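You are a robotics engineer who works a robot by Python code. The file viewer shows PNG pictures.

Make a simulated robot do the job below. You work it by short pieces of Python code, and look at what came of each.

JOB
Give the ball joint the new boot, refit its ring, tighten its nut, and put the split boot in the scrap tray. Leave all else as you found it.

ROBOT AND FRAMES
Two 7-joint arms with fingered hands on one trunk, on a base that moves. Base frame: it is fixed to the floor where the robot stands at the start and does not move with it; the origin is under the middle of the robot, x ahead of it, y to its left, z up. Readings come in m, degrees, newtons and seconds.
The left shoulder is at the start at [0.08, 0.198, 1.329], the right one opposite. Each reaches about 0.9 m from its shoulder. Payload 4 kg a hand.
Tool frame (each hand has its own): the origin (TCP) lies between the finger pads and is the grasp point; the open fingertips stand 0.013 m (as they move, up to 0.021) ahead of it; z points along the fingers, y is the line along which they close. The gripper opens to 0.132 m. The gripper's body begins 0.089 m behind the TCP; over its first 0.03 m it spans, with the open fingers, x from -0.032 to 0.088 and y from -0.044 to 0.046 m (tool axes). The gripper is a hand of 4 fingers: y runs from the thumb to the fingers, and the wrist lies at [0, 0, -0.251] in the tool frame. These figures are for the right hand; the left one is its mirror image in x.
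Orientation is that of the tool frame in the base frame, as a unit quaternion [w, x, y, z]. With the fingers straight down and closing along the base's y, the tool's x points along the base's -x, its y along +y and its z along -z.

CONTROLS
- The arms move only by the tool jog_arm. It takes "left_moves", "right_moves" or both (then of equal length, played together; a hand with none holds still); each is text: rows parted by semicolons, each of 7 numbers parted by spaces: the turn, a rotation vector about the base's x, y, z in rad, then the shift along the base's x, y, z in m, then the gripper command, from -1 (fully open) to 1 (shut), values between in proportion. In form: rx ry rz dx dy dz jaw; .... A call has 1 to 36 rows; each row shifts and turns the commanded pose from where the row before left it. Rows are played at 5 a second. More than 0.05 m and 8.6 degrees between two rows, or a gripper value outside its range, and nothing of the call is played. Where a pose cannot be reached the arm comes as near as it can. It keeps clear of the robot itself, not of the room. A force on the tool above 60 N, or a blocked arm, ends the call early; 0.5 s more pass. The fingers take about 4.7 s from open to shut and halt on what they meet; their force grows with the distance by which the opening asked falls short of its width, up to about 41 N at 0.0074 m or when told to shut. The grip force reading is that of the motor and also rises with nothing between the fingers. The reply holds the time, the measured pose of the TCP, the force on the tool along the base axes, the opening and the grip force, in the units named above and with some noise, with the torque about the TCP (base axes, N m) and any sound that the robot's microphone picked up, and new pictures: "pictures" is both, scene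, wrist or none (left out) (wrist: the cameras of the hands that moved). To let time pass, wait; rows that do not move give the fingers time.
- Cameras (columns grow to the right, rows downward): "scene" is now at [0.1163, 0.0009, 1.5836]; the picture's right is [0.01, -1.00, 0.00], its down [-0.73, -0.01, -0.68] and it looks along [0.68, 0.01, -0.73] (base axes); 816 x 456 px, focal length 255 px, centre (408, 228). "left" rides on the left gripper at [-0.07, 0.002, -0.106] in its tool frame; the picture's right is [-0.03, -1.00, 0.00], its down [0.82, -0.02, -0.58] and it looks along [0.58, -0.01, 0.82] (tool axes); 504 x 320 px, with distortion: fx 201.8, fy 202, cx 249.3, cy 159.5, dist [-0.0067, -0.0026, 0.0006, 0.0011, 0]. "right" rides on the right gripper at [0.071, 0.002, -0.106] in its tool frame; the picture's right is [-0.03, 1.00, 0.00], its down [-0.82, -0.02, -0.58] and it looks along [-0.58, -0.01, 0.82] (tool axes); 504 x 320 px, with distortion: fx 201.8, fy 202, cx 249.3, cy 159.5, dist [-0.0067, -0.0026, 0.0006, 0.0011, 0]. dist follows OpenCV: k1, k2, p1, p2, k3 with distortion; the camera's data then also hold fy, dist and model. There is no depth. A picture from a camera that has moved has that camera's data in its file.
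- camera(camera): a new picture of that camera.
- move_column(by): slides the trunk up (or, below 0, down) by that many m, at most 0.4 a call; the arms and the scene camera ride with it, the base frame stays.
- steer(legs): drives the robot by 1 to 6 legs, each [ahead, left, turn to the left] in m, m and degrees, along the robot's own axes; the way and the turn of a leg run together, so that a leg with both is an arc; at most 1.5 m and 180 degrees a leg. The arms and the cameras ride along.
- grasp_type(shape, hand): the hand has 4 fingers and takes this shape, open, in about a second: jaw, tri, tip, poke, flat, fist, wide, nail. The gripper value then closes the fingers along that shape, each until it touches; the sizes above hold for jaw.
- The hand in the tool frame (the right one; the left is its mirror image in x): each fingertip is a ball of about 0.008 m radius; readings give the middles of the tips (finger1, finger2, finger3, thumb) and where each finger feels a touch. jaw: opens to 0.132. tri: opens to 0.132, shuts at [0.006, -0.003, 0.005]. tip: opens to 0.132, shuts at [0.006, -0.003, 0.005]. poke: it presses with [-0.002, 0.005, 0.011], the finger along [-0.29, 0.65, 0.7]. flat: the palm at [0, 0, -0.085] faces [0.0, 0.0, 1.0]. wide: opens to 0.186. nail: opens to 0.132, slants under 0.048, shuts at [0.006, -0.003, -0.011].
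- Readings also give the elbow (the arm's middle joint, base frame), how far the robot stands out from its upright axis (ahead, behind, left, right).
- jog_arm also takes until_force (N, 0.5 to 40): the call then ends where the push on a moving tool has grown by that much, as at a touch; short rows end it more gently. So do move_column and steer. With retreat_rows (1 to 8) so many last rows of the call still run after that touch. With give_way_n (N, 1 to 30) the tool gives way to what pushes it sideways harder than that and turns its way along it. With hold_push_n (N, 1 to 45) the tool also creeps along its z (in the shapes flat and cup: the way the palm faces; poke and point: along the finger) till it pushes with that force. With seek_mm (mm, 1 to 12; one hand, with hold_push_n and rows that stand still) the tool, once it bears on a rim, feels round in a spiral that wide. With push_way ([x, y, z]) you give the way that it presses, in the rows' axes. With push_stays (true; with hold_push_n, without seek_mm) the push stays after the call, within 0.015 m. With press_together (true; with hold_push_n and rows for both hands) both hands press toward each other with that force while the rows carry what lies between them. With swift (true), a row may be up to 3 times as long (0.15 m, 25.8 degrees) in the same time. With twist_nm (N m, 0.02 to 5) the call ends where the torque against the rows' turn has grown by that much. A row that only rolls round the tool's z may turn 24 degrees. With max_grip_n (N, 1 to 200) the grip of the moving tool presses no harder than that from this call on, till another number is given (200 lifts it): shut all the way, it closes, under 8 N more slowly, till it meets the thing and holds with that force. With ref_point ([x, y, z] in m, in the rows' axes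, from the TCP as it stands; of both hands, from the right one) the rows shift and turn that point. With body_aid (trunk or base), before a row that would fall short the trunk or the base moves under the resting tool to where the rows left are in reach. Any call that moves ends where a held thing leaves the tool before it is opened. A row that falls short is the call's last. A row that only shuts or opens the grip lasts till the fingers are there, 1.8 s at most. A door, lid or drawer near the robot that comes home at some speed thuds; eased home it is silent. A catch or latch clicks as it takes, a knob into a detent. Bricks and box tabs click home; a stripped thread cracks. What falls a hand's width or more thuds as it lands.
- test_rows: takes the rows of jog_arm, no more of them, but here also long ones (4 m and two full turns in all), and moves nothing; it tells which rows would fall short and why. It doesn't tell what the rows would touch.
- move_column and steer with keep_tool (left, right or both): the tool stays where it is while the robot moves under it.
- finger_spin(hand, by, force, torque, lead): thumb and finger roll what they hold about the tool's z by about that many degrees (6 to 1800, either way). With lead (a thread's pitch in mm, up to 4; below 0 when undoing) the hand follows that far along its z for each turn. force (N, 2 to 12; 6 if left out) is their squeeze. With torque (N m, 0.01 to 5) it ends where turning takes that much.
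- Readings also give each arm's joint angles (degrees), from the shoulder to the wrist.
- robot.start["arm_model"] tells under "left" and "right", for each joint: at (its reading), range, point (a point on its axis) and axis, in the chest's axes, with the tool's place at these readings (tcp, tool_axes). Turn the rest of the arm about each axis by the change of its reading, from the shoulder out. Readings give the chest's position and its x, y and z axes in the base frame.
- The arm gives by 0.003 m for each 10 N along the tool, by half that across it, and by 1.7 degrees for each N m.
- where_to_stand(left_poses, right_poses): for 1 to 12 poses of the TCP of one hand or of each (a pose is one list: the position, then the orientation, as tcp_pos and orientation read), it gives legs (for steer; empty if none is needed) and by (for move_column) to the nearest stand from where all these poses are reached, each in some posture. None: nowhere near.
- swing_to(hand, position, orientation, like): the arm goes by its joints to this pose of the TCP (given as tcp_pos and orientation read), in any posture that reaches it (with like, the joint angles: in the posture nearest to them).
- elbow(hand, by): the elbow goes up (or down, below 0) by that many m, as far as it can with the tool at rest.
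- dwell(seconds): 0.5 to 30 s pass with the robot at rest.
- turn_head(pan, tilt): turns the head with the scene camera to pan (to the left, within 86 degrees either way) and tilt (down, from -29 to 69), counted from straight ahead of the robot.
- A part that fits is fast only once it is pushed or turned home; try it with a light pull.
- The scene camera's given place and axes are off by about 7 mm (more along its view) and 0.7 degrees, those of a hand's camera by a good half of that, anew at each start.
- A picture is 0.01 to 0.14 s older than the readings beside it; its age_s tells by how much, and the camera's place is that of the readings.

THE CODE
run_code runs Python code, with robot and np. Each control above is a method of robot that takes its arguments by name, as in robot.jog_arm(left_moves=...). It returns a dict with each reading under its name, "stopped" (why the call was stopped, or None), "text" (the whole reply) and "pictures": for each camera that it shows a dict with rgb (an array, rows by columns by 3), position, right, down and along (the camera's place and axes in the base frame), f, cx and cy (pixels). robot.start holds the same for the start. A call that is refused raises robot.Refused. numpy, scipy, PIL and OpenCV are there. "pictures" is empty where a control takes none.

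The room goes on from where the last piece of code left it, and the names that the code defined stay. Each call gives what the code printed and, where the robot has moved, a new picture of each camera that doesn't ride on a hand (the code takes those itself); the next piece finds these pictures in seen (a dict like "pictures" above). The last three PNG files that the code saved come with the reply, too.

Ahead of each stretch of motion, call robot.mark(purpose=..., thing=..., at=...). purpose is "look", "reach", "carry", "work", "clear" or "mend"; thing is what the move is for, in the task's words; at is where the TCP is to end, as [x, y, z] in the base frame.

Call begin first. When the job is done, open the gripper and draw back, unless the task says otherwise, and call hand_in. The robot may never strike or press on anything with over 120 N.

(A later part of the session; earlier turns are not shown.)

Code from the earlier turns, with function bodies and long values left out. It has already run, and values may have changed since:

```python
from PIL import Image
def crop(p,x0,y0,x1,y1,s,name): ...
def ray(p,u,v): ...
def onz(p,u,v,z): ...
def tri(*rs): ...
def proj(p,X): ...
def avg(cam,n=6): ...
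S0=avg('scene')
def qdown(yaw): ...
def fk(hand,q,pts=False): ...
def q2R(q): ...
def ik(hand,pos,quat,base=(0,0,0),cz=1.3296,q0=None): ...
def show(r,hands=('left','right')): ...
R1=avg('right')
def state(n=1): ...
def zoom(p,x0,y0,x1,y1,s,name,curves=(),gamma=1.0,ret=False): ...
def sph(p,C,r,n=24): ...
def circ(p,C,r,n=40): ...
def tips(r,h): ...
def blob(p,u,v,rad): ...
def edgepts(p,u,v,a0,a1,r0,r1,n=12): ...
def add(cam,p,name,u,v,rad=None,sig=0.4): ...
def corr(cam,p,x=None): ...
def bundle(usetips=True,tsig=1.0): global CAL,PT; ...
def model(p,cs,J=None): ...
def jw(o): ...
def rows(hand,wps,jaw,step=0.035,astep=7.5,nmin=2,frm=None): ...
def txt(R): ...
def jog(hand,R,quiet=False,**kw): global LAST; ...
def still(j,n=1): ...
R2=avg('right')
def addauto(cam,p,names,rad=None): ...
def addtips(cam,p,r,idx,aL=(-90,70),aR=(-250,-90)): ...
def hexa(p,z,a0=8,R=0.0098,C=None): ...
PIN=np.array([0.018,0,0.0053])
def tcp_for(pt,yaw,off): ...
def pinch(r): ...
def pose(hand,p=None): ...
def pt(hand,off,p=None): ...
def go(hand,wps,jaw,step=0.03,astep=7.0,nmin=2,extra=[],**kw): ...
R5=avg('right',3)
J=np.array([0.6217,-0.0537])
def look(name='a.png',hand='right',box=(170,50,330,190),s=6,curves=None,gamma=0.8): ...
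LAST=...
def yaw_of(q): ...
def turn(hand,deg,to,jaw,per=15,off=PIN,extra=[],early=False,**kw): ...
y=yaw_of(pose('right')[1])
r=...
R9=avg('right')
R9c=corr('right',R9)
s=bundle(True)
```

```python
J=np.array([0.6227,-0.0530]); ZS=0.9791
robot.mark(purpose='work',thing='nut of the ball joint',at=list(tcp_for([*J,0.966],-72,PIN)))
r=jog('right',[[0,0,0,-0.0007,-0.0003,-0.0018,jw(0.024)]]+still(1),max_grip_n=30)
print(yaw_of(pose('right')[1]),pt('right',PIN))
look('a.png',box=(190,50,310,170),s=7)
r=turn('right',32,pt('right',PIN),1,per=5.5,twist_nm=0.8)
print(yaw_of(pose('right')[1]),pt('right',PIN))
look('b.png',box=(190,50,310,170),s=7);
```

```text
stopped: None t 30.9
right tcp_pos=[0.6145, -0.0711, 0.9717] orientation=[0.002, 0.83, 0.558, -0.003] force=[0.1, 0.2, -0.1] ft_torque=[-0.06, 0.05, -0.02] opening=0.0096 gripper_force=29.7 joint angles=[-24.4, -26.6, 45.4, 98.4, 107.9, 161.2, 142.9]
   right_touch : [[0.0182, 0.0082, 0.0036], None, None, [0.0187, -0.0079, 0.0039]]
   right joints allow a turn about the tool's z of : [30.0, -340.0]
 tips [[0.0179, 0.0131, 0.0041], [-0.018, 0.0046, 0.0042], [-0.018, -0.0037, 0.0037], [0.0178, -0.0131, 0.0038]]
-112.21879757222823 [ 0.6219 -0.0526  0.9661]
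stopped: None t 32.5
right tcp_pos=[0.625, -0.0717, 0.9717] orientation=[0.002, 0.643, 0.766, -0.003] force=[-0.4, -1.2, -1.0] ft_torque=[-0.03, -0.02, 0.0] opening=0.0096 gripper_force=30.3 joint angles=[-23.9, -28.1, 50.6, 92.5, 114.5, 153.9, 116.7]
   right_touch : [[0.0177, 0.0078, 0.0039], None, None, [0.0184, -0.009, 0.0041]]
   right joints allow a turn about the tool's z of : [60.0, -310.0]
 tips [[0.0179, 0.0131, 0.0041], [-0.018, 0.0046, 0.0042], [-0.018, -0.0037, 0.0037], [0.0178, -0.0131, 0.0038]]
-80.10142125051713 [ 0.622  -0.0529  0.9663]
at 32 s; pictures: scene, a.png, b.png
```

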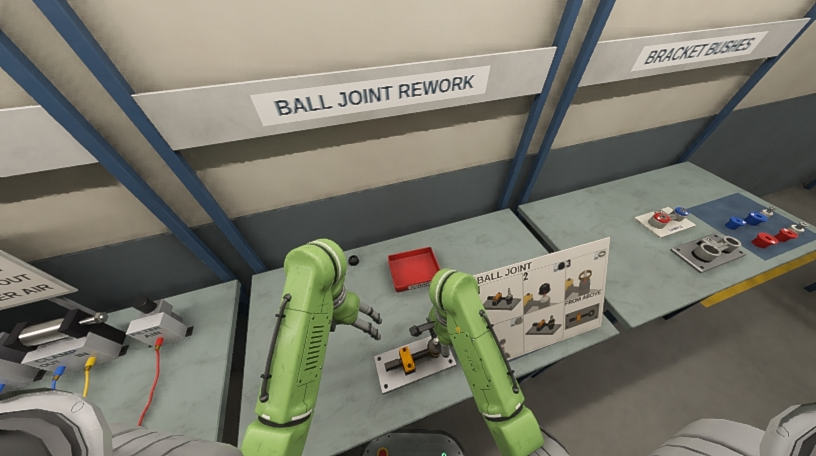

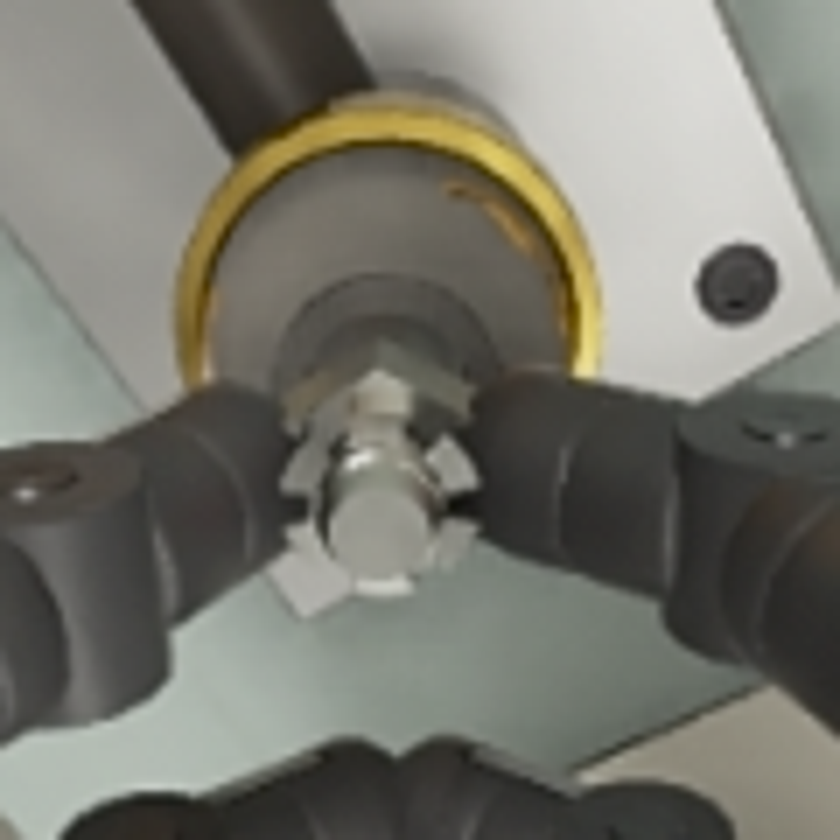

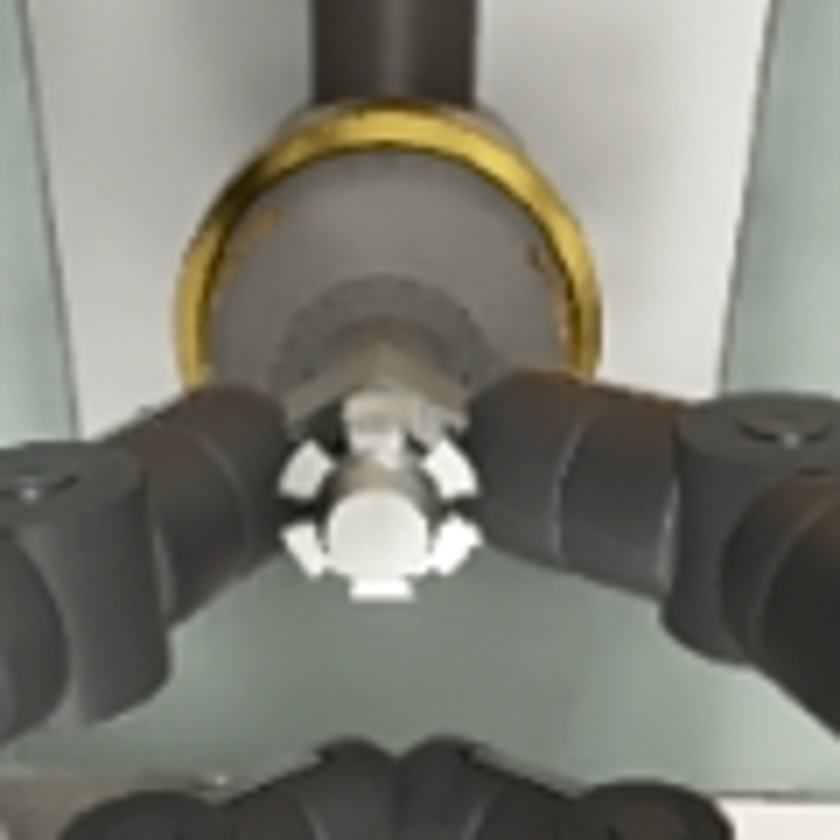

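```python
S2=avg('scene');S2c=corr('scene',S2);S0c=corr('scene',S0);R1c=corr('right',R1)
a,q=pose('right')
zoom(S2c,390,250,520,390,7,'a.png',[proj(S2c,[a+q2R(q).apply([x,0,-0.106]) for x in (0.05,0.07,0.09,0.11)])])
TL=tri(ray(S0c,469,185),ray(S2c,470.5,274));print(TL)
BL=onz(R1c,526/2.5,97/2.5,0.868);print(BL)
# edge plane from R1
o,d1=ray(R1c,526/2.5,97/2.5);_,d2=ray(R1c,603/2.5,692/2.5);n=np.cross(d1,d2);n/=np.linalg.norm(n)
print((TL[0]-o)@n)
for z in (1.0,1.03,1.06,1.09):
    X=BL+(TL[0]-BL)*(z-BL[2])/(TL[0][2]-BL[2]);print(X,np.linalg.norm(X[:2]-J))
```

```text
(array([ 0.7169, -0.1568,  1.1151]), [np.float64(0.0009907568681161109), np.float64(0.0009907568681159946)])
[ 0.5576 -0.1667  0.868 ]
0.0008965154163154783
[ 0.6427 -0.1615  1.    ] 0.11027798598219132
[ 0.662  -0.1602  1.03  ] 0.11423302861990232
[ 0.6814 -0.159   1.06  ] 0.12119240283725899
[ 0.7007 -0.1578  1.09  ] 0.13067698812594164
at 32 s; pictures: a.png
```

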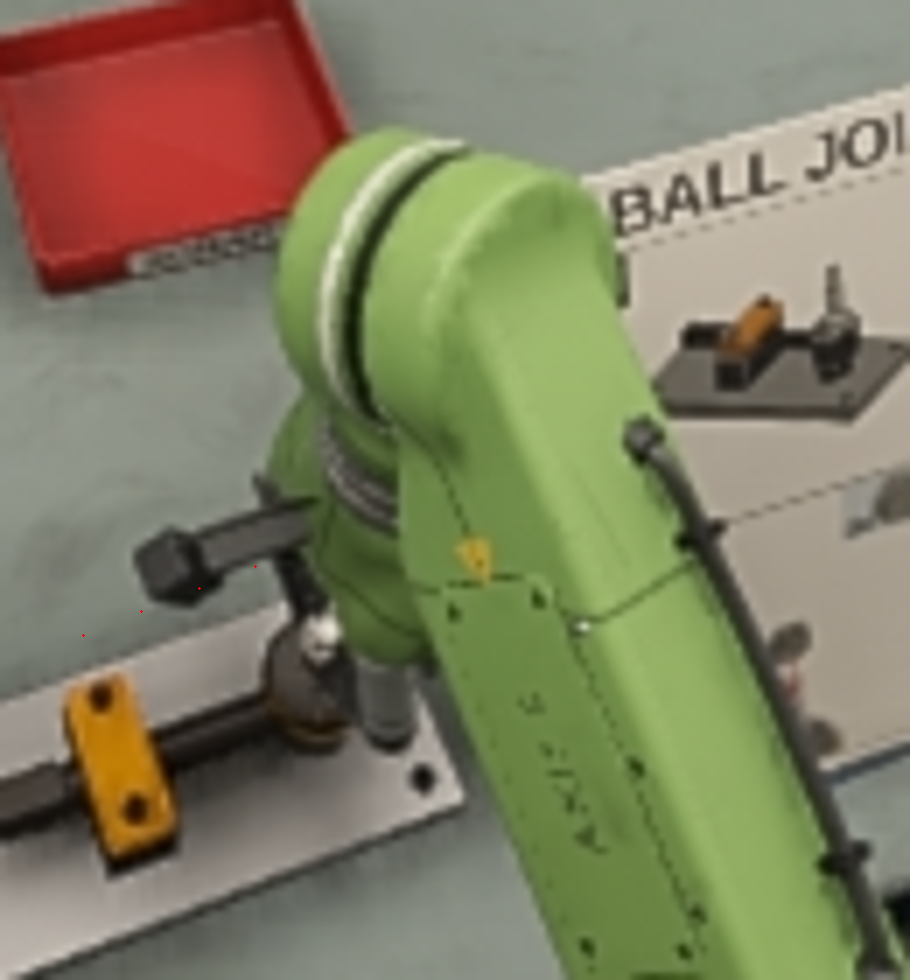

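```python
robot.mark(purpose='work',thing='nut of the ball joint',at=list(tcp_for([*J,0.968],188,PIN)))
p0=pt('right',PIN)
r=turn('right',268,p0+[0,0,0.0016],1,per=8.5,until_force=15,max_grip_n=20)
print(yaw_of(pose('right')[1]),pt('right',PIN))
look('b.png',box=(190,50,310,170),s=7);
```

```text
stopped: None t 39.4
right tcp_pos=[0.6043, -0.0566, 0.9748] orientation=[-0.001, 0.998, 0.068, -0.005] force=[-0.7, -0.5, -2.3] ft_torque=[0.0, 0.14, -0.02] opening=0.0085 gripper_force=19.7 joint angles=[-27.3, -53.5, 88.1, 67.7, 133.7, 129.2, -128.9]
   right_touch : [[0.0187, 0.0082, 0.0059], None, None, [0.0179, -0.0091, 0.0049]]
   right joints allow a turn about the tool's z of : [320.0, -40.0]
 tips [[0.0177, 0.0136, 0.0049], [-0.018, 0.0046, 0.0042], [-0.0176, -0.0043, 0.004], [0.0172, -0.0135, 0.0055]]
-172.1873668864944 [ 0.6231 -0.0534  0.9683]
at 39 s; pictures: scene, b.png
```

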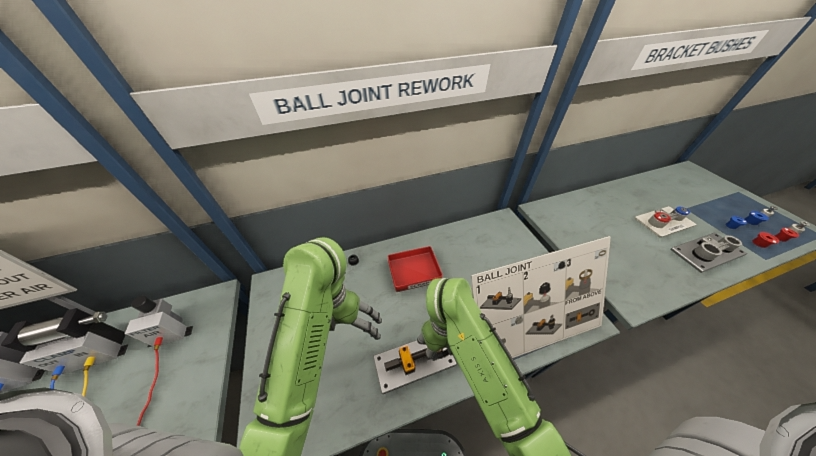

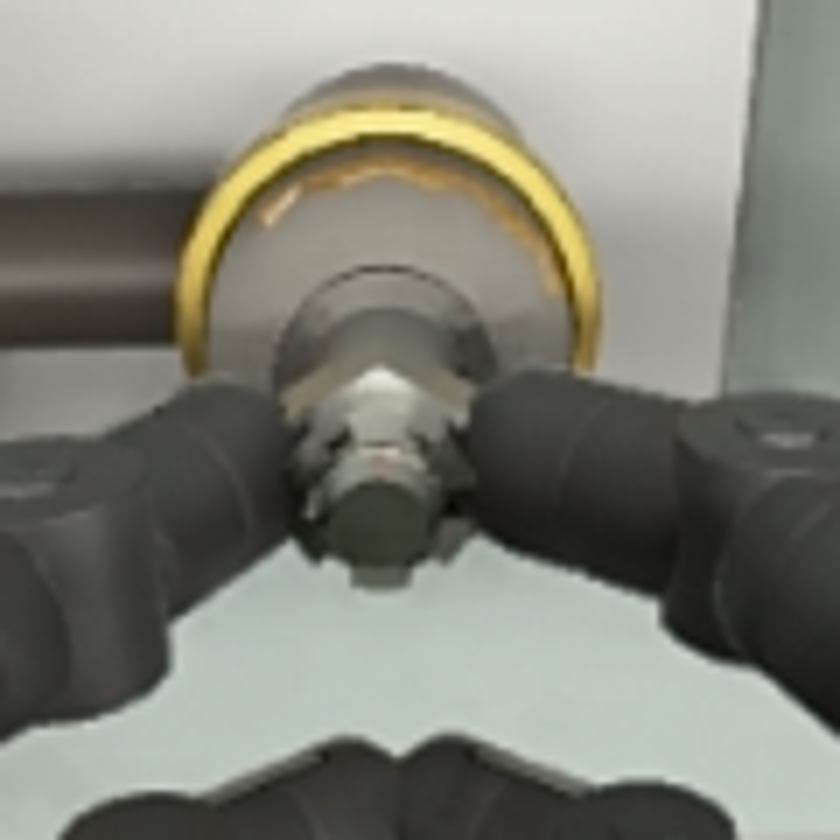

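```python
TOT=300.0; PITCH=0.0015
def zn(): return 0.966+TOT/360*PITCH
def regrip(deg,z,o=0.030,grip=20):
    global r
    a,q=pose('right'); y=yaw_of(q)+deg
    robot.mark(purpose='reach',thing='nut of the ball joint',at=list(tcp_for([*J,z],y,PIN)))
    r=jog('right',still(jw(o)),quiet=True)
    r=turn('right',deg,[*J,z],jw(o),per=20,swift=True,quiet=True)
    p=pt('right',PIN); print('wound',r['stopped'],round(yaw_of(pose('right')[1]),1),p,r['right_force'],r['right_joint angles'],r.get('right_touch'))
    return p
regrip(-300,zn())
look('a.png',box=(190,50,310,170),s=7,curves=lambda p:[hexa(p,0.9695+TOT/360*PITCH,8),circ(p,[*J,ZS],0.0042)]);
```

```text
wound None -112.4 [ 0.6209 -0.055   0.9662] [-0.7, 0.1, 0.0] [-24.0, -32.0, 53.6, 93.3, 115.5, 152.9, 150.0] None
at 44 s; pictures: scene, a.png
```

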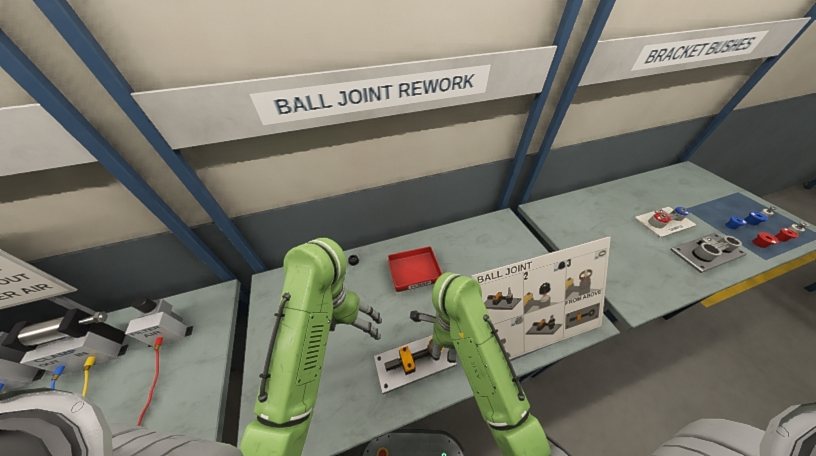

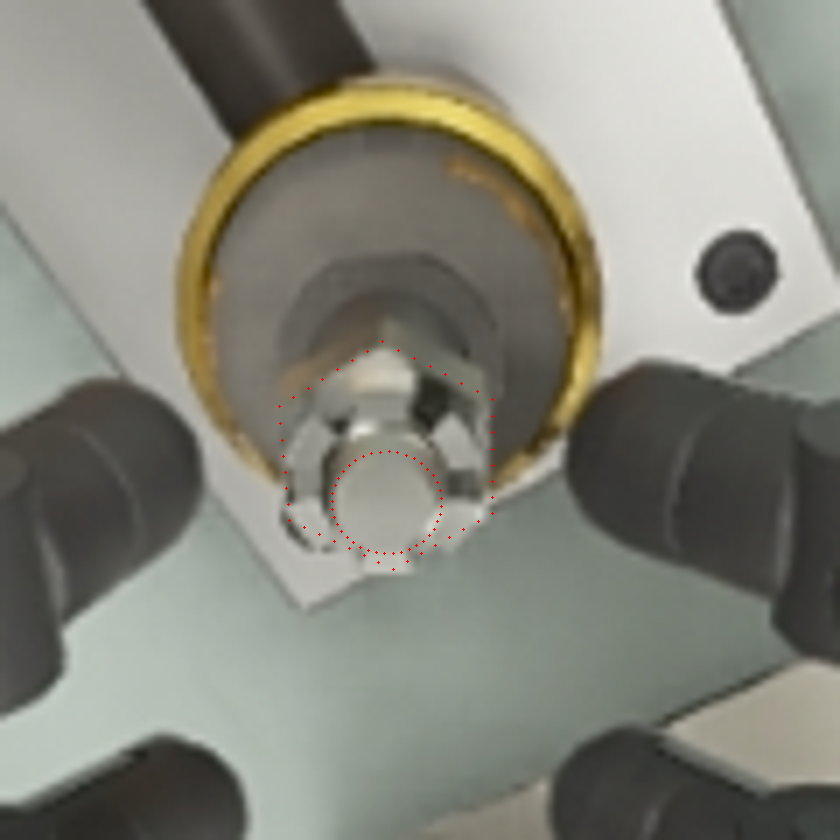

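```python
def grip(z,force=20,gain=0.7):
    global r
    d=(np.array([*J,z])-pt('right',PIN))*gain
    r=jog('right',[[0,0,0,*d,jw(0.022)]]+still(1),max_grip_n=force,quiet=True)
    print('grip',r['stopped'],pt('right',PIN),r['right_force'],r['right_gripper_force'],r.get('right_touch'))
def unstroke(deg=300,extra=0.001):
    global TOT,r
    grip(zn())
    p0=pt('right',PIN); TOT+=deg
    robot.mark(purpose='work',thing='nut of the ball joint',at=list(tcp_for([*J,zn()],188,PIN)))
    r=turn('right',deg,p0+[0,0,deg/360*PITCH+extra],1,per=8.5,until_force=15)
    print('TOT',TOT,yaw_of(pose('right')[1]),pt('right',PIN),pt('right',PIN)-p0)
unstroke()
look('b.png',box=(190,50,310,170),s=7);
```

```text
grip None [ 0.6206 -0.0524  0.9661] [0.5, 0.5, 0.2] 20.1 [[0.0189, 0.0081, 0.0046], None, None, [0.0175, -0.0086, 0.0034]]
stopped: None t 54.0
right tcp_pos=[0.6025, -0.0569, 0.9756] orientation=[0.001, 0.998, 0.068, -0.005] force=[1.8, -0.4, -5.4] ft_torque=[0.01, 0.13, 0.0] opening=0.0094 gripper_force=20.5 joint angles=[-27.3, -57.4, 94.2, 62.9, 136.2, 124.9, -126.2]
   right_touch : [[0.0191, 0.0084, 0.0042], None, None, [0.0181, -0.0097, 0.0042]]
   right joints allow a turn about the tool's z of : [320.0, -40.0]
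 tips [[0.0184, 0.013, 0.0054], [-0.0178, 0.0051, 0.004], [-0.0181, -0.0049, 0.0036], [0.0188, -0.0141, 0.0036]]
TOT 600.0 -172.17918003899885 [ 0.6229 -0.0529  0.9704] [ 0.0024 -0.0004  0.0043]
at 54 s; pictures: scene, b.png
```

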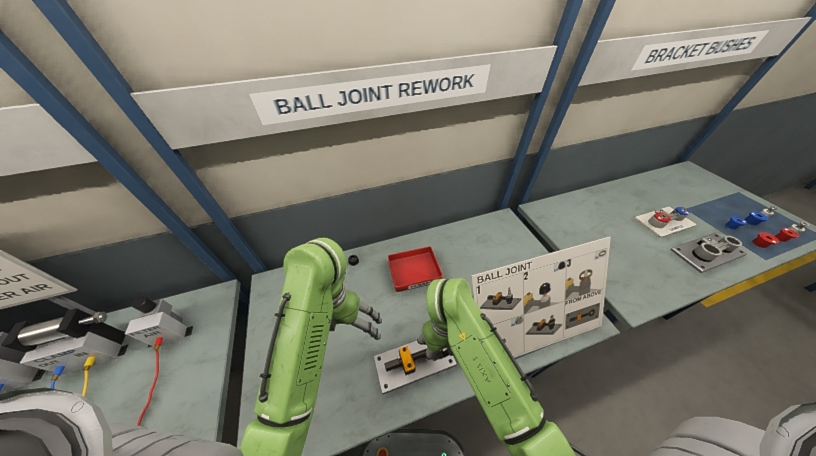

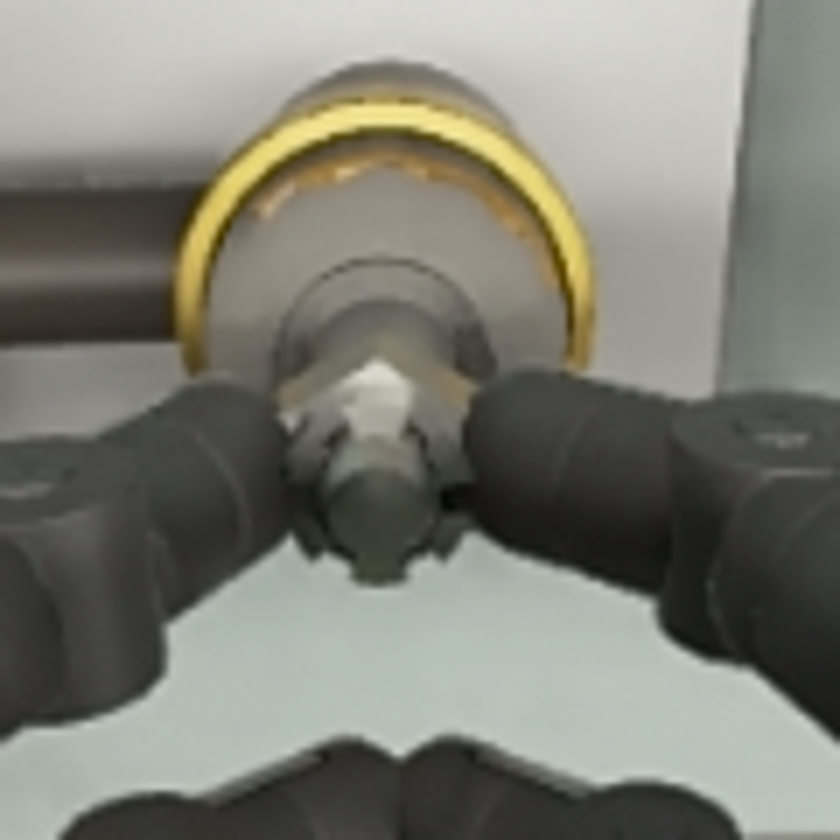

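```python
BIAS=np.array([0.0013,0.001,0.001])
def regrip(deg,z,o=0.030,bias=None):
    global r
    bias=BIAS if bias is None else bias
    a,q=pose('right'); y=yaw_of(q)+deg
    robot.mark(purpose='reach',thing='nut of the ball joint',at=list(tcp_for([*J,z],y,PIN)))
    r=jog('right',still(jw(o)),quiet=True)
    r=turn('right',deg,np.array([*J,z])+bias,jw(o),per=20,swift=True,quiet=True)
    p=pt('right',PIN); print('wound',r['stopped'],round(yaw_of(pose('right')[1]),1),p,r['right_force'],r['right_joint angles'],r.get('right_touch'))
    return p
ims=[]
def snap(): 
    p=corr('right',avg('right',3)); ims.append(np.array(zoom(p,205,60,285,150,6,None,[],0.8))); return p
for k in range(2):
    p=regrip(-300,zn()); snap()
    if r['stopped'] or abs(yaw_of(pose('right')[1])+112)>4 or np.linalg.norm(p[:2]-J)>0.004: break
    unstroke(); snap()
    if r['stopped'] or r['right_force'][2]>-2: break
Image.fromarray(np.hstack(ims)).save('a.png')
```

```text
wound None -112.7 [ 0.6234 -0.0507  0.9718] [-0.1, 0.0, -0.6] [-24.5, -31.8, 54.7, 92.4, 114.3, 154.3, 149.7] None
grip None [ 0.6219 -0.0519  0.9686] [-0.8, 0.3, -0.5] 20.2 [[0.0188, 0.0078, 0.0042], None, None, [0.0176, -0.009, 0.0039]]
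stopped: None t 69.6
right tcp_pos=[0.6047, -0.0566, 0.976] orientation=[0.002, 0.998, 0.067, -0.003] force=[0.5, -0.4, -4.0] ft_torque=[-0.01, 0.1, -0.01] opening=0.0088 gripper_force=19.6 joint angles=[-27.4, -51.1, 84.3, 71.5, 130.8, 133.1, -131.2]
   right_touch : [[0.0198, 0.0078, 0.0034], None, None, [0.0177, -0.0086, 0.0039]]
   right joints allow a turn about the tool's z of : [320.0, -40.0]
 tips [[0.018, 0.0132, 0.0041], [-0.0175, 0.0047, 0.0046], [-0.0182, -0.0036, 0.005], [0.0177, -0.0138, 0.004]]
TOT 900.0 -172.46858372330695 [ 0.6235 -0.0529  0.9714] [ 0.0016 -0.001   0.0029]
wound None -112.7 [ 0.6245 -0.054   0.9703] [-0.6, 1.4, 0.2] [-24.2, -31.6, 54.8, 92.2, 113.8, 154.8, 149.0] None
grip None [ 0.6232 -0.0519  0.9682] [0.1, -0.4, -0.5] 20.4 [[0.0191, 0.0084, 0.0031], None, None, [0.018, -0.0089, 0.0037]]
stopped: None t 84.9
right tcp_pos=[0.6038, -0.055, 0.9775] orientation=[0.001, 0.998, 0.064, -0.003] force=[0.1, -3.3, -3.3] ft_torque=[-0.02, 0.1, -0.11] opening=0.0095 gripper_force=20.1 joint angles=[-27.5, -51.0, 84.3, 71.8, 130.7, 133.4, -131.2]
   right_touch : [[0.0194, 0.008, 0.0029], None, None, [0.0185, -0.0092, 0.0044]]
   right joints allow a turn about the tool's z of : [320.0, -40.0]
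 tips [[0.0181, 0.0128, 0.0047], [-0.0185, 0.0049, 0.0052], [-0.0178, -0.0043, 0.0048], [0.0178, -0.0134, 0.0042]]
TOT 1200.0 -172.52753876400806 [ 0.6231 -0.0526  0.9721] [-0.0002 -0.0008  0.0039]
at 85 s; pictures: scene, a.png
```

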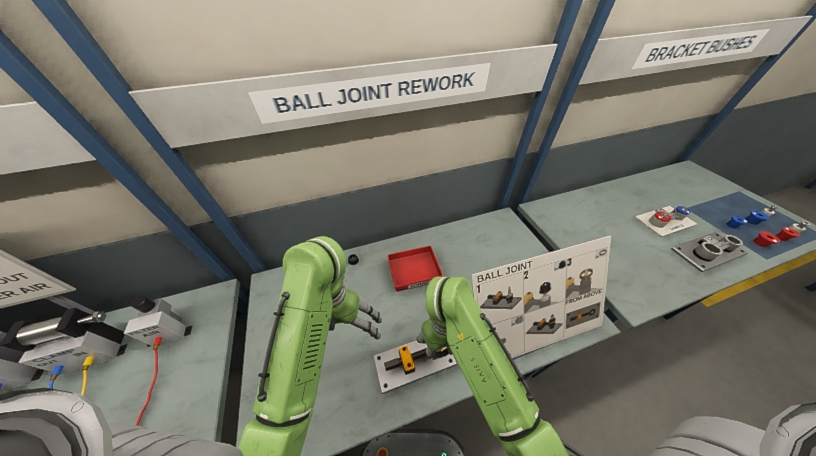

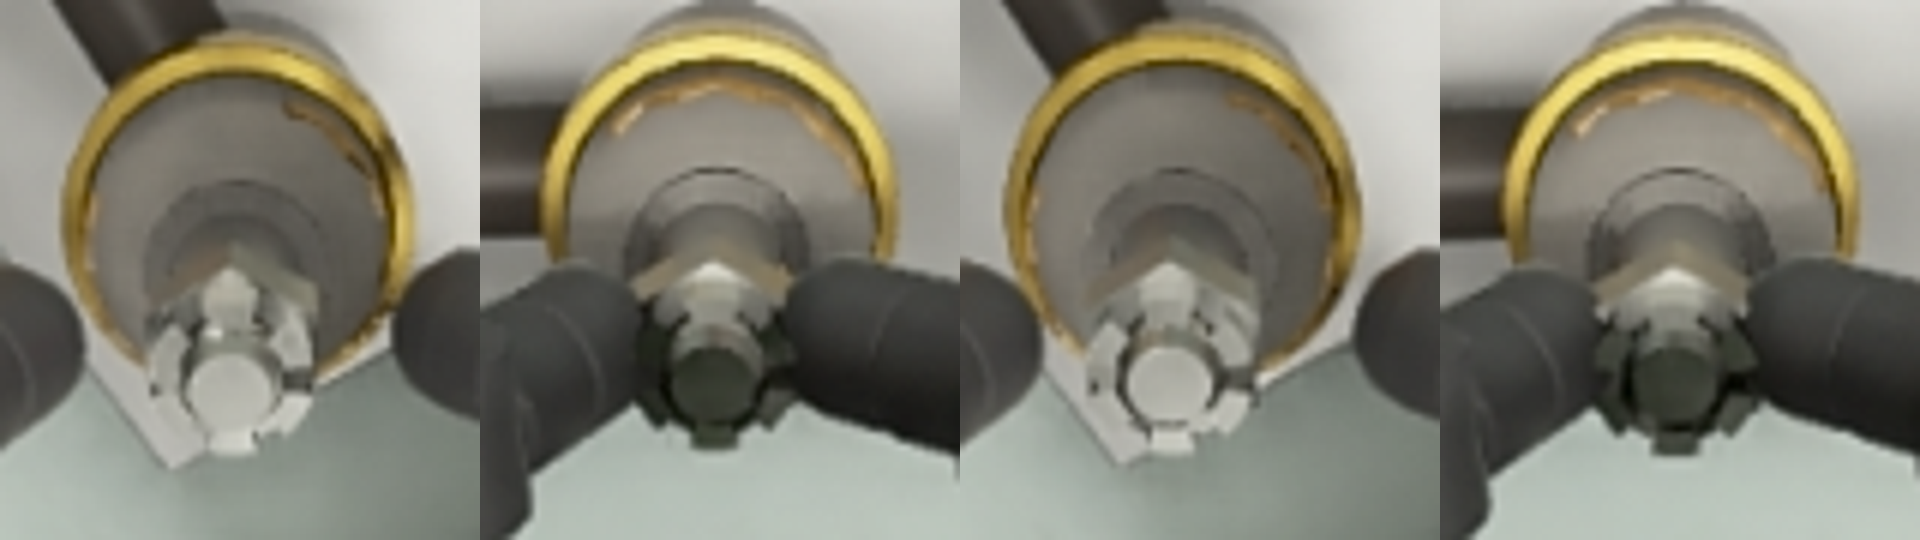

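```python
PITCH=0.00125
def regrip(deg,z,o=0.030,dz=-0.001):
    global r
    a,q=pose('right'); y=yaw_of(q)+deg
    robot.mark(purpose='reach',thing='nut of the ball joint',at=list(tcp_for([*J,z],y,PIN)))
    r=jog('right',still(jw(o)),quiet=True)
    p=pt('right',PIN); to=p+0.3*(np.array([*J,z])-p)+[0,0,dz]
    r=turn('right',deg,to,jw(o),per=20,swift=True,quiet=True)
    p=pt('right',PIN); print('wound',r['stopped'],round(yaw_of(pose('right')[1]),1),p,r['right_force'],r['right_joint angles'],r.get('right_touch'))
    return p
def unstroke(deg=300,extra=0.0013):
    global TOT,r
    grip(zn(),gain=0.4)
    p0=pt('right',PIN); TOT+=deg
    robot.mark(purpose='work',thing='nut of the ball joint',at=list(tcp_for([*J,zn()],188,PIN)))
    r=turn('right',deg,p0+[0,0,deg/360*PITCH+extra],1,per=8.5,until_force=15,quiet=True)
    print('TOT',TOT,r['stopped'],round(yaw_of(pose('right')[1]),1),pt('right',PIN),pt('right',PIN)-p0,r['right_force'],r['right_ft_torque'],[ (k,r[k]) for k in r if 'sound' in k or 'hear' in k])
ims=[]
for k in range(2):
    p=regrip(-300,zn()); snap()
    if r['stopped'] or abs(yaw_of(pose('right')[1])+112)>4 or np.linalg.norm(p[:2]-J)>0.004: break
    unstroke(); snap()
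    if r['stopped'] or r['right_force'][2]>-2: break
Image.fromarray(np.hstack(ims)).save('a.png')
```

```text
wound None -112.9 [ 0.6227 -0.0508  0.9723] [0.4, -0.1, 0.3] [-24.4, -33.6, 58.0, 90.5, 115.3, 153.2, 150.7] None
grip None [ 0.6234 -0.0528  0.9705] [-0.3, 0.2, -0.2] 20.1 [[0.0201, 0.0068, 0.0046], None, None, [0.018, -0.01, 0.0056]]
TOT 1500.0 None -173.1 [ 0.6228 -0.0526  0.9751] [-0.0005  0.0002  0.0045] [0.3, -0.7, 0.2] [-0.05, -0.02, 0.05] []
at 101 s; pictures: scene, a.png
```

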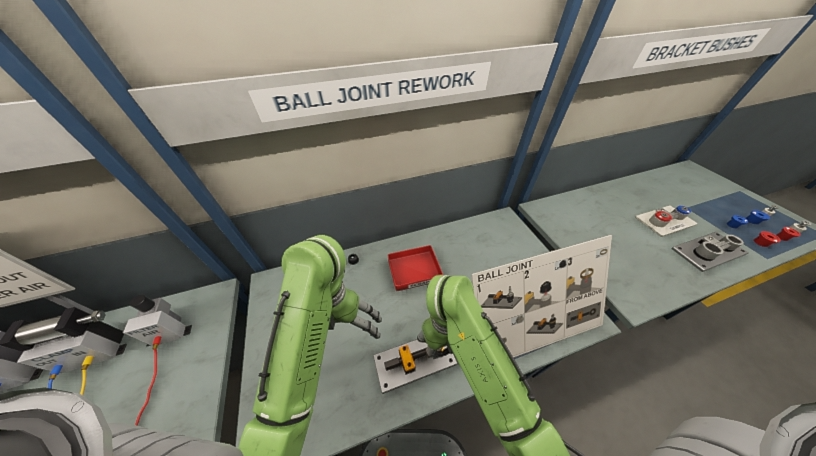

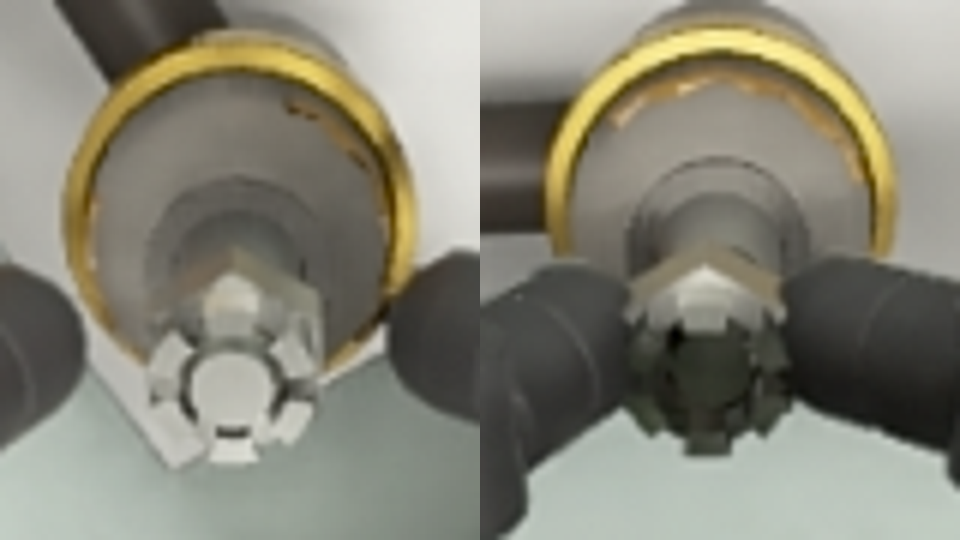

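```python
NUT_OFF=pose('right'); NUT_OFF_PIN=pt('right',PIN); print(NUT_OFF)
robot.mark(purpose='carry',thing='nut of the ball joint',at=list(NUT_OFF[0]+[0,0,0.03]))
r=jog('right',[[0,0,0,0,0,0.003,1]]*3+[[0,0,0,0,0,0.005,1]]*4,until_force=6)
print(pt('right',PIN))
RN=look('a.png',box=(190,50,310,170),s=7); look('b.png','left',box=(384,40,504,140),s=7);
```

```text
(array([ 0.605 , -0.0547,  0.9805]), array([-0.    ,  0.9982,  0.0603, -0.0025]))
stopped: None t 102.6
right tcp_pos=[0.6049, -0.0554, 1.0088] orientation=[0.001, 0.998, 0.061, -0.002] force=[-0.6, -0.4, -0.3] ft_torque=[-0.02, 0.03, -0.03] opening=0.0088 gripper_force=20.0 joint angles=[-27.4, -52.4, 88.7, 73.4, 124.6, 141.9, -136.8]
   right_touch : [[0.0179, 0.0069, 0.005], None, None, [0.0192, -0.0107, 0.0051]]
   right joints allow a turn about the tool's z of : [320.0, -40.0]
 tips [[0.0184, 0.0118, 0.0049], [-0.0184, 0.0052, 0.0044], [-0.0181, -0.0042, 0.0041], [0.0189, -0.0143, 0.0046]]
[ 0.623  -0.0529  1.0028]
at 103 s; pictures: scene, a.png, b.png
```

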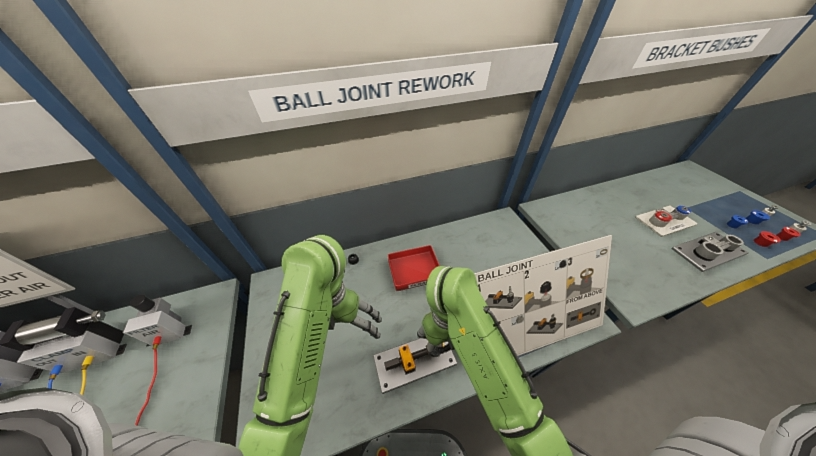

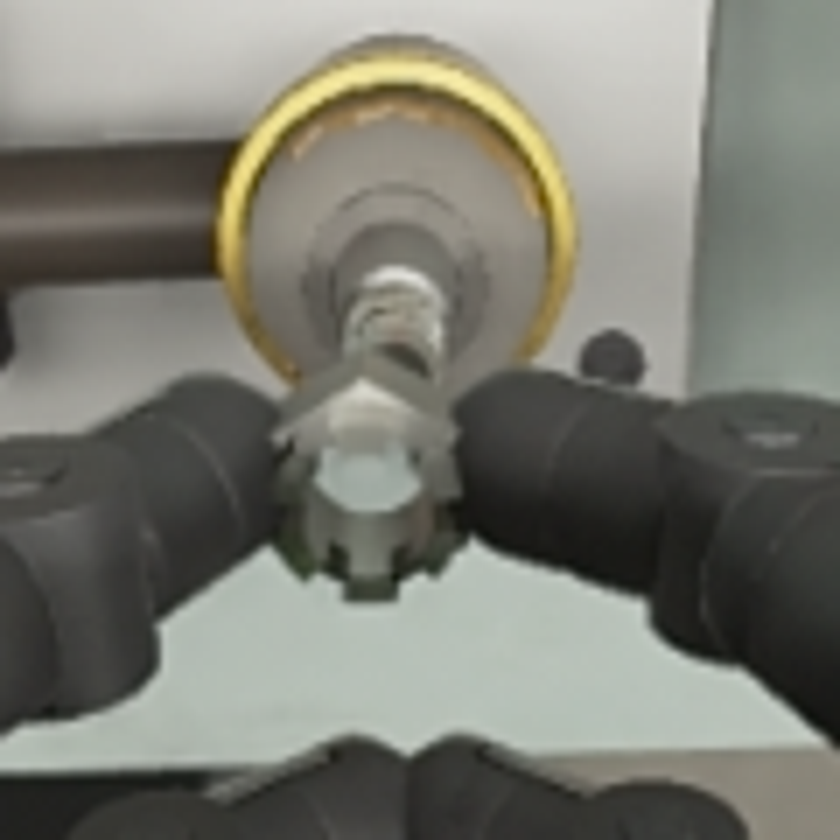

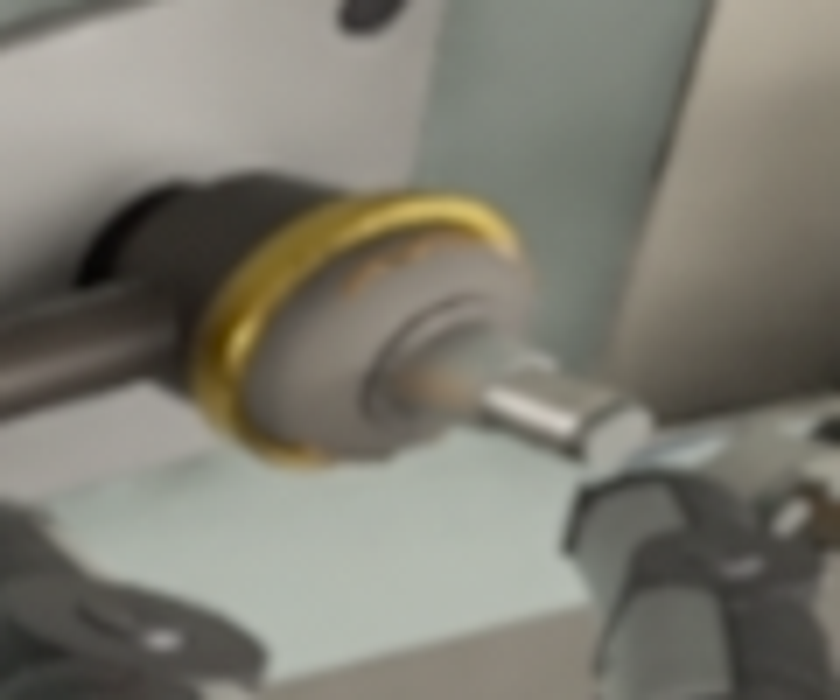

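```python
def jog2(L,R,**kw):
    global LAST
    n=max(len(L),len(R)); L=L+still(L[-1][6],n-len(L)); R=R+still(R[-1][6],n-len(R))
    t=robot.test_rows(left_moves=txt(L),right_moves=txt(R)); print(t['text'])
    if kw.pop('test',False): return t
    r=robot.jog_arm(left_moves=txt(L),right_moves=txt(R),**kw); LAST=r; show(r); return r
YL=98
PARK=np.array([0.56,-0.26,1.02])
Rr=rows('right',[(PARK,qdown(187))],1,step=0.03,frm=pose('right'))
Lr=rows('left',[([*J,1.015],qdown(YL))],jw(0.052),step=0.03,astep=8.3,frm=pose('left'))
print(len(Lr),len(Rr)); t=jog2(Lr,Rr,test=True)
```

```text
16 9
right hand would fall short: row 7, 8, 9 (row 7: the arm would meet the robot's body; short by 0.009 m and 0.0 degrees; no clear posture reaches the last pose from here; it does with the base 0.0 m ahead and 0.1 to the left; it does with the tool turned by [2.0, -15.0, 0.0] degrees about the base axes; with body_aid the robot looks for a place from which the rows are in reach)
left fingertips at the last pose, as now bent (base frame): [[0.544, -0.046, 1.009], [0.549, -0.081, 1.009], [0.696, -0.061, 1.01], [0.691, -0.026, 1.01]]
right fingertips at the last pose, as now bent (base frame): [[0.579, -0.27, 1.016], [0.543, -0.269, 1.017], [0.542, -0.259, 1.017], [0.577, -0.244, 1.016]]
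at 103 s; pictures: scene
```

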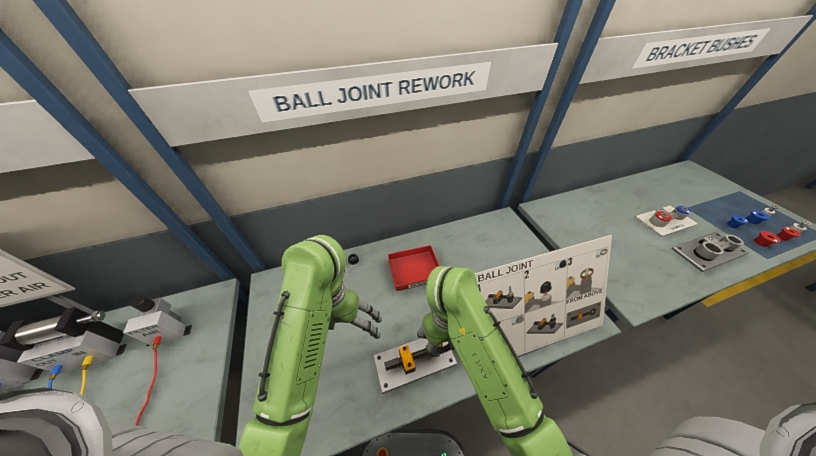

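```python
for P in ([0.59,-0.26,1.05],[0.58,-0.25,1.04],[0.60,-0.28,1.06],[0.60,-0.26,1.06]):
    Rr=rows('right',[(P,qdown(187))],1,step=0.03,frm=pose('right'))
    print(P); t=jog2(Lr,Rr,test=True)
```

```text
[0.59, -0.26, 1.05]
right hand would fall short: row 7, 8, 9 (row 7: joint 3, 7 at its end (1 is at the shoulder); short by 0.006 m and 0.0 degrees; no clear posture reaches the last pose from here; it does with the base 0.0 m ahead and 0.1 to the left; it does with the tool turned by [2.0, -15.0, 0.0] degrees about the base axes; with body_aid the robot looks for a place from which the rows are in reach)
left fingertips at the last pose, as now bent (base frame): [[0.544, -0.046, 1.009], [0.549, -0.081, 1.009], [0.696, -0.061, 1.01], [0.691, -0.026, 1.01]]
right fingertips at the last pose, as now bent (base frame): [[0.609, -0.27, 1.045], [0.572, -0.269, 1.046], [0.571, -0.259, 1.046], [0.607, -0.244, 1.045]]
[0.58, -0.25, 1.04]
right hand would fall short: row 7, 8 (row 7: the arm would meet the robot's body; short by 0.02 m and 0.0 degrees; no clear posture reaches the last pose from here; it does with the base 0.0 m ahead and 0.1 to the left; it does with the tool turned by [2.0, -15.0, 0.0] degrees about the base axes; with body_aid the robot looks for a place from which the rows are in reach)
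left fingertips at the last pose, as now bent (base frame): [[0.544, -0.046, 1.009], [0.549, -0.081, 1.009], [0.696, -0.061, 1.01], [0.691, -0.026, 1.01]]
right fingertips at the last pose, as now bent (base frame): [[0.599, -0.261, 1.035], [0.562, -0.259, 1.036], [0.561, -0.249, 1.036], [0.597, -0.235, 1.035]]
[0.6, -0.28, 1.06]
right hand would fall short: row 7, 8, 9 (row 7: joint 3, 7 at its end (1 is at the shoulder); short by 0.028 m and 0.0 degrees; no clear posture reaches the last pose from here; it does with the base 0.0 m ahead and 0.1 to the left; it does with the tool turned by [2.0, -15.0, 0.0] degrees about the base axes; with body_aid the robot looks for a place from which the rows are in reach)
left fingertips at the last pose, as now bent (base frame): [[0.544, -0.046, 1.009], [0.549, -0.081, 1.009], [0.696, -0.061, 1.01], [0.691, -0.026, 1.01]]
right fingertips at the last pose, as now bent (base frame): [[0.619, -0.29, 1.056], [0.583, -0.289, 1.057], [0.582, -0.279, 1.057], [0.617, -0.265, 1.056]]
[0.6, -0.26, 1.06]
right hand would fall short: row 7, 8, 9 (row 7: joint 3, 7 at its end (1 is at the shoulder); short by 0.016 m and 0.0 degrees; no clear posture reaches the last pose from here; it does with the base 0.0 m ahead and 0.1 to the left; it does with the tool turned by [2.0, -15.0, 0.0] degrees about the base axes; with body_aid the robot looks for a place from which the rows are in reach)
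left fingertips at the last pose, as now bent (base frame): [[0.544, -0.046, 1.009], [0.549, -0.081, 1.009], [0.696, -0.061, 1.01], [0.691, -0.026, 1.01]]
right fingertips at the last pose, as now bent (base frame): [[0.619, -0.27, 1.056], [0.583, -0.269, 1.057], [0.582, -0.259, 1.057], [0.617, -0.244, 1.056]]
at 103 s; pictures: scene
```

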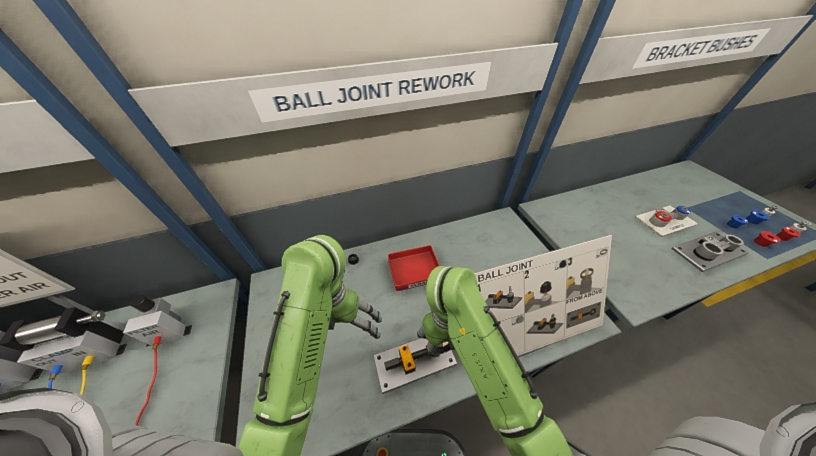

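```python
for P in ([0.57,-0.27,1.02],[0.585,-0.26,1.04]):
    Rr=rows('right',[(P,qdown(140))],1,step=0.03,frm=pose('right'))
    print(P); t=jog2(Lr,Rr,test=True)
```

```text
[0.57, -0.27, 1.02]
right hand would fall short: row 7, 8, 9 (row 7: the arm would meet the robot's body; short by 0.012 m and 3.0 degrees; no clear posture reaches the last pose from here; it does with the base 0.0 m ahead and 0.1 to the left; it does with the tool turned by [-15.0, -1.0, 0.0] degrees about the base axes; with body_aid the robot looks for a place from which the rows are in reach)
left fingertips at the last pose, as now bent (base frame): [[0.544, -0.046, 1.009], [0.549, -0.081, 1.009], [0.696, -0.061, 1.01], [0.691, -0.026, 1.01]]
right fingertips at the last pose, as now bent (base frame): [[0.576, -0.292, 1.016], [0.552, -0.264, 1.017], [0.558, -0.256, 1.017], [0.593, -0.272, 1.016]]
[0.585, -0.26, 1.04]
right hand would fall short: row 7, 8 (row 7: the arm would meet the robot's body; short by 0.025 m and 6.0 degrees; no clear posture reaches the last pose from here; it does with the base 0.0 m ahead and 0.1 to the left; it does with the tool turned by [-15.0, -1.0, 0.0] degrees about the base axes; with body_aid the robot looks for a place from which the rows are in reach)
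left fingertips at the last pose, as now bent (base frame): [[0.544, -0.046, 1.009], [0.549, -0.081, 1.009], [0.696, -0.061, 1.01], [0.691, -0.026, 1.01]]
right fingertips at the last pose, as now bent (base frame): [[0.591, -0.282, 1.035], [0.567, -0.254, 1.036], [0.573, -0.246, 1.036], [0.608, -0.262, 1.035]]
at 103 s; pictures: scene
```

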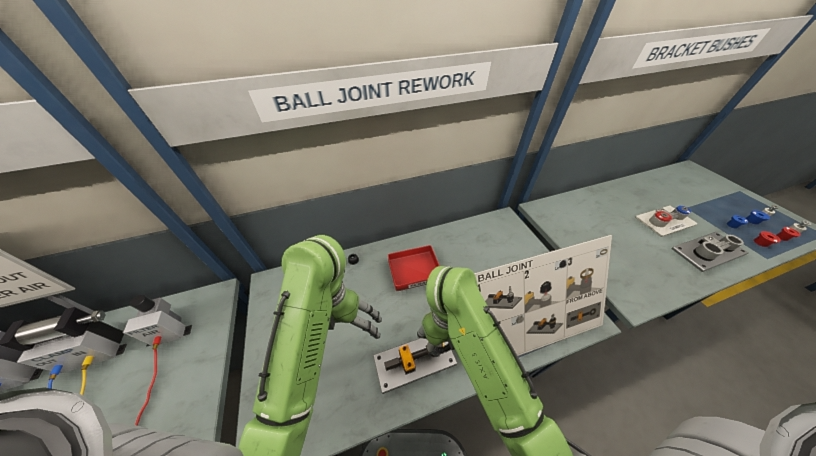

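```python
def tst(L,R):
    n=max(len(L),len(R)); L=L+still(L[-1][6],n-len(L)); R=R+still(R[-1][6],n-len(R))
    return robot.test_rows(left_moves=txt(L),right_moves=txt(R))['text'].split('left fingertips')[0][:260]
Ld=Lr+[[0,0,0,0,0,-0.04,jw(0.05)]]*2
for P,y in (([0.58,-0.21,1.02],165),([0.585,-0.225,1.02],165),([0.59,-0.24,1.03],165),([0.57,-0.27,0.99],160),([0.56,-0.33,0.99],150),([0.575,-0.24,1.0],165)):
    Rr=rows('right',[(P,qdown(y))],1,step=0.03,frm=pose('right'))
    print(P,tst(Ld,Rr))
```

```text
[0.58, -0.21, 1.02] every row is in reach

[0.585, -0.225, 1.02] right hand would fall short: row 7 (row 7: the arm would meet the robot's body; short by 0.005 m and 1.0 degrees; no clear posture reaches the last pose from here; it does with the base 0.0 m ahead and 0.1 to the left; it does with the tool turned by [-13.0, -
[0.59, -0.24, 1.03] right hand would fall short: row 7, 8 (row 7: the arm would meet the robot's body; short by 0.006 m and 1.0 degrees; no clear posture reaches the last pose from here; it does with the base 0.0 m ahead and 0.1 to the left; it does with the tool turned by [-13.0
[0.57, -0.27, 0.99] right hand would fall short: row 7 (row 7: the arm would meet the robot's body; short by 0.014 m and 2.0 degrees; another posture of the arm reaches the last pose; with body_aid the robot looks for a place from which the rows are in reach)

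[0.56, -0.33, 0.99] right hand would fall short: row 7, 8, 9, 10, 11 (row 7: the arm would meet the robot's body; short by 0.017 m and 2.0 degrees; another posture of the arm reaches the last pose; with body_aid the robot looks for a place from which the rows are in reach)

[0.575, -0.24, 1.0] right hand would fall short: row 7, 8 (row 7: the arm would meet the robot's body; short by 0.01 m and 1.0 degrees; no clear posture reaches the last pose from here; it does with the base 0.0 m ahead and 0.1 to the left; it does with the tool turned by [-13.0,
at 103 s; pictures: scene
```

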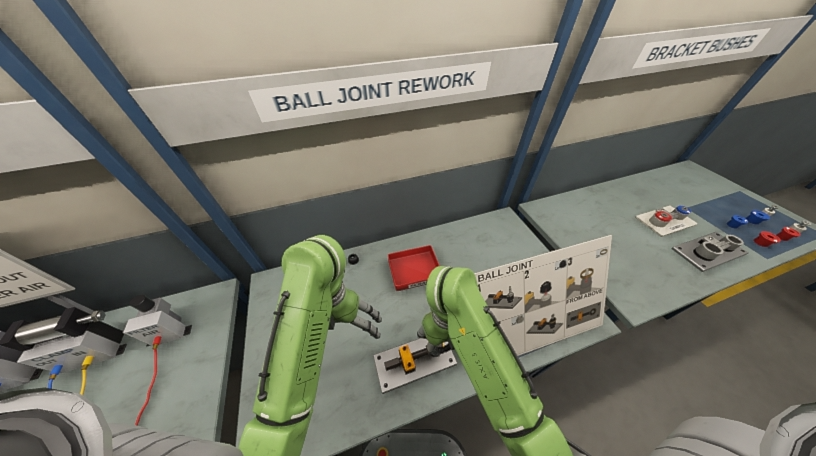

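```python
PARK=np.array([0.577,-0.207,1.02])
Rr=rows('right',[(PARK,qdown(168))],1,step=0.028,frm=pose('right'))
robot.mark(purpose='reach',thing='ring of the ball joint',at=[*J,0.936])
t=tst(Ld,Rr);print(t)
if t.startswith('every'):
    r=jog2(Lr,Rr); r10=r
    L10=avg('left');L10c=corr('left',L10); print(pose('left'),pose('right'))
    zoom(L10c,100,20,400,220,4,'a.png',[circ(L10c,[*J,ZS],0.0042),circ(L10c,[*J,0.9335],0.022)]+[circ(L10c,PT[n],0.0048,16) for n in('nr','fr','cn','cf')]+[sph(L10c,c,0.008) for c in tips(r,'left')],0.8)
    look('b.png',box=(190,50,310,170),s=5)
```

```text
every row is in reach

every row is in reach
left fingertips at the last pose, as now bent (base frame): [[0.544, -0.046, 1.009], [0.549, -0.081, 1.009], [0.696, -0.061, 1.01], [0.691, -0.026, 1.01]]
right fingertips at the last pose, as now bent (base frame): [[0.592, -0.223, 1.016], [0.558, -0.21, 1.017], [0.56, -0.2, 1.017], [0.598, -0.198, 1.016]]
stopped: None t 107.2
left tcp_pos=[0.6214, -0.0532, 1.0138] orientation=[-0.002, 0.754, -0.657, -0.004] force=[0.2, -0.8, -0.3] ft_torque=[-0.01, 0.02, -0.03] opening=0.0511 gripper_force=0.0 joint angles=[-42.6, -19.8, 65.3, 71.7, 107.7, 161.6, -9.8]
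right tcp_pos=[0.5759, -0.2081, 1.0214] orientation=[0.002, 0.995, -0.104, -0.002] force=[0.6, -0.3, -0.4] ft_torque=[-0.01, 0.0, -0.02] opening=0.0092 gripper_force=19.4 joint angles=[3.9, -62.9, 93.3, 79.1, 124.7, 141.4, -149.1]
   right_touch : [[0.018, 0.0069, 0.0045], None, None, [0.0178, -0.0094, 0.0052]]
   left joints allow a turn about the tool's z of : [180.0, -180.0]
   right joints allow a turn about the tool's z of : [340.0, -20.0]
(array([ 0.6224, -0.0525,  1.0145]), array([-0.0024,  0.7532, -0.6578, -0.0026])) (array([ 0.5786, -0.208 ,  1.0205]), array([ 0.0029,  0.9946, -0.1042, -0.0021]))
at 107 s; pictures: scene, a.png, b.png
```

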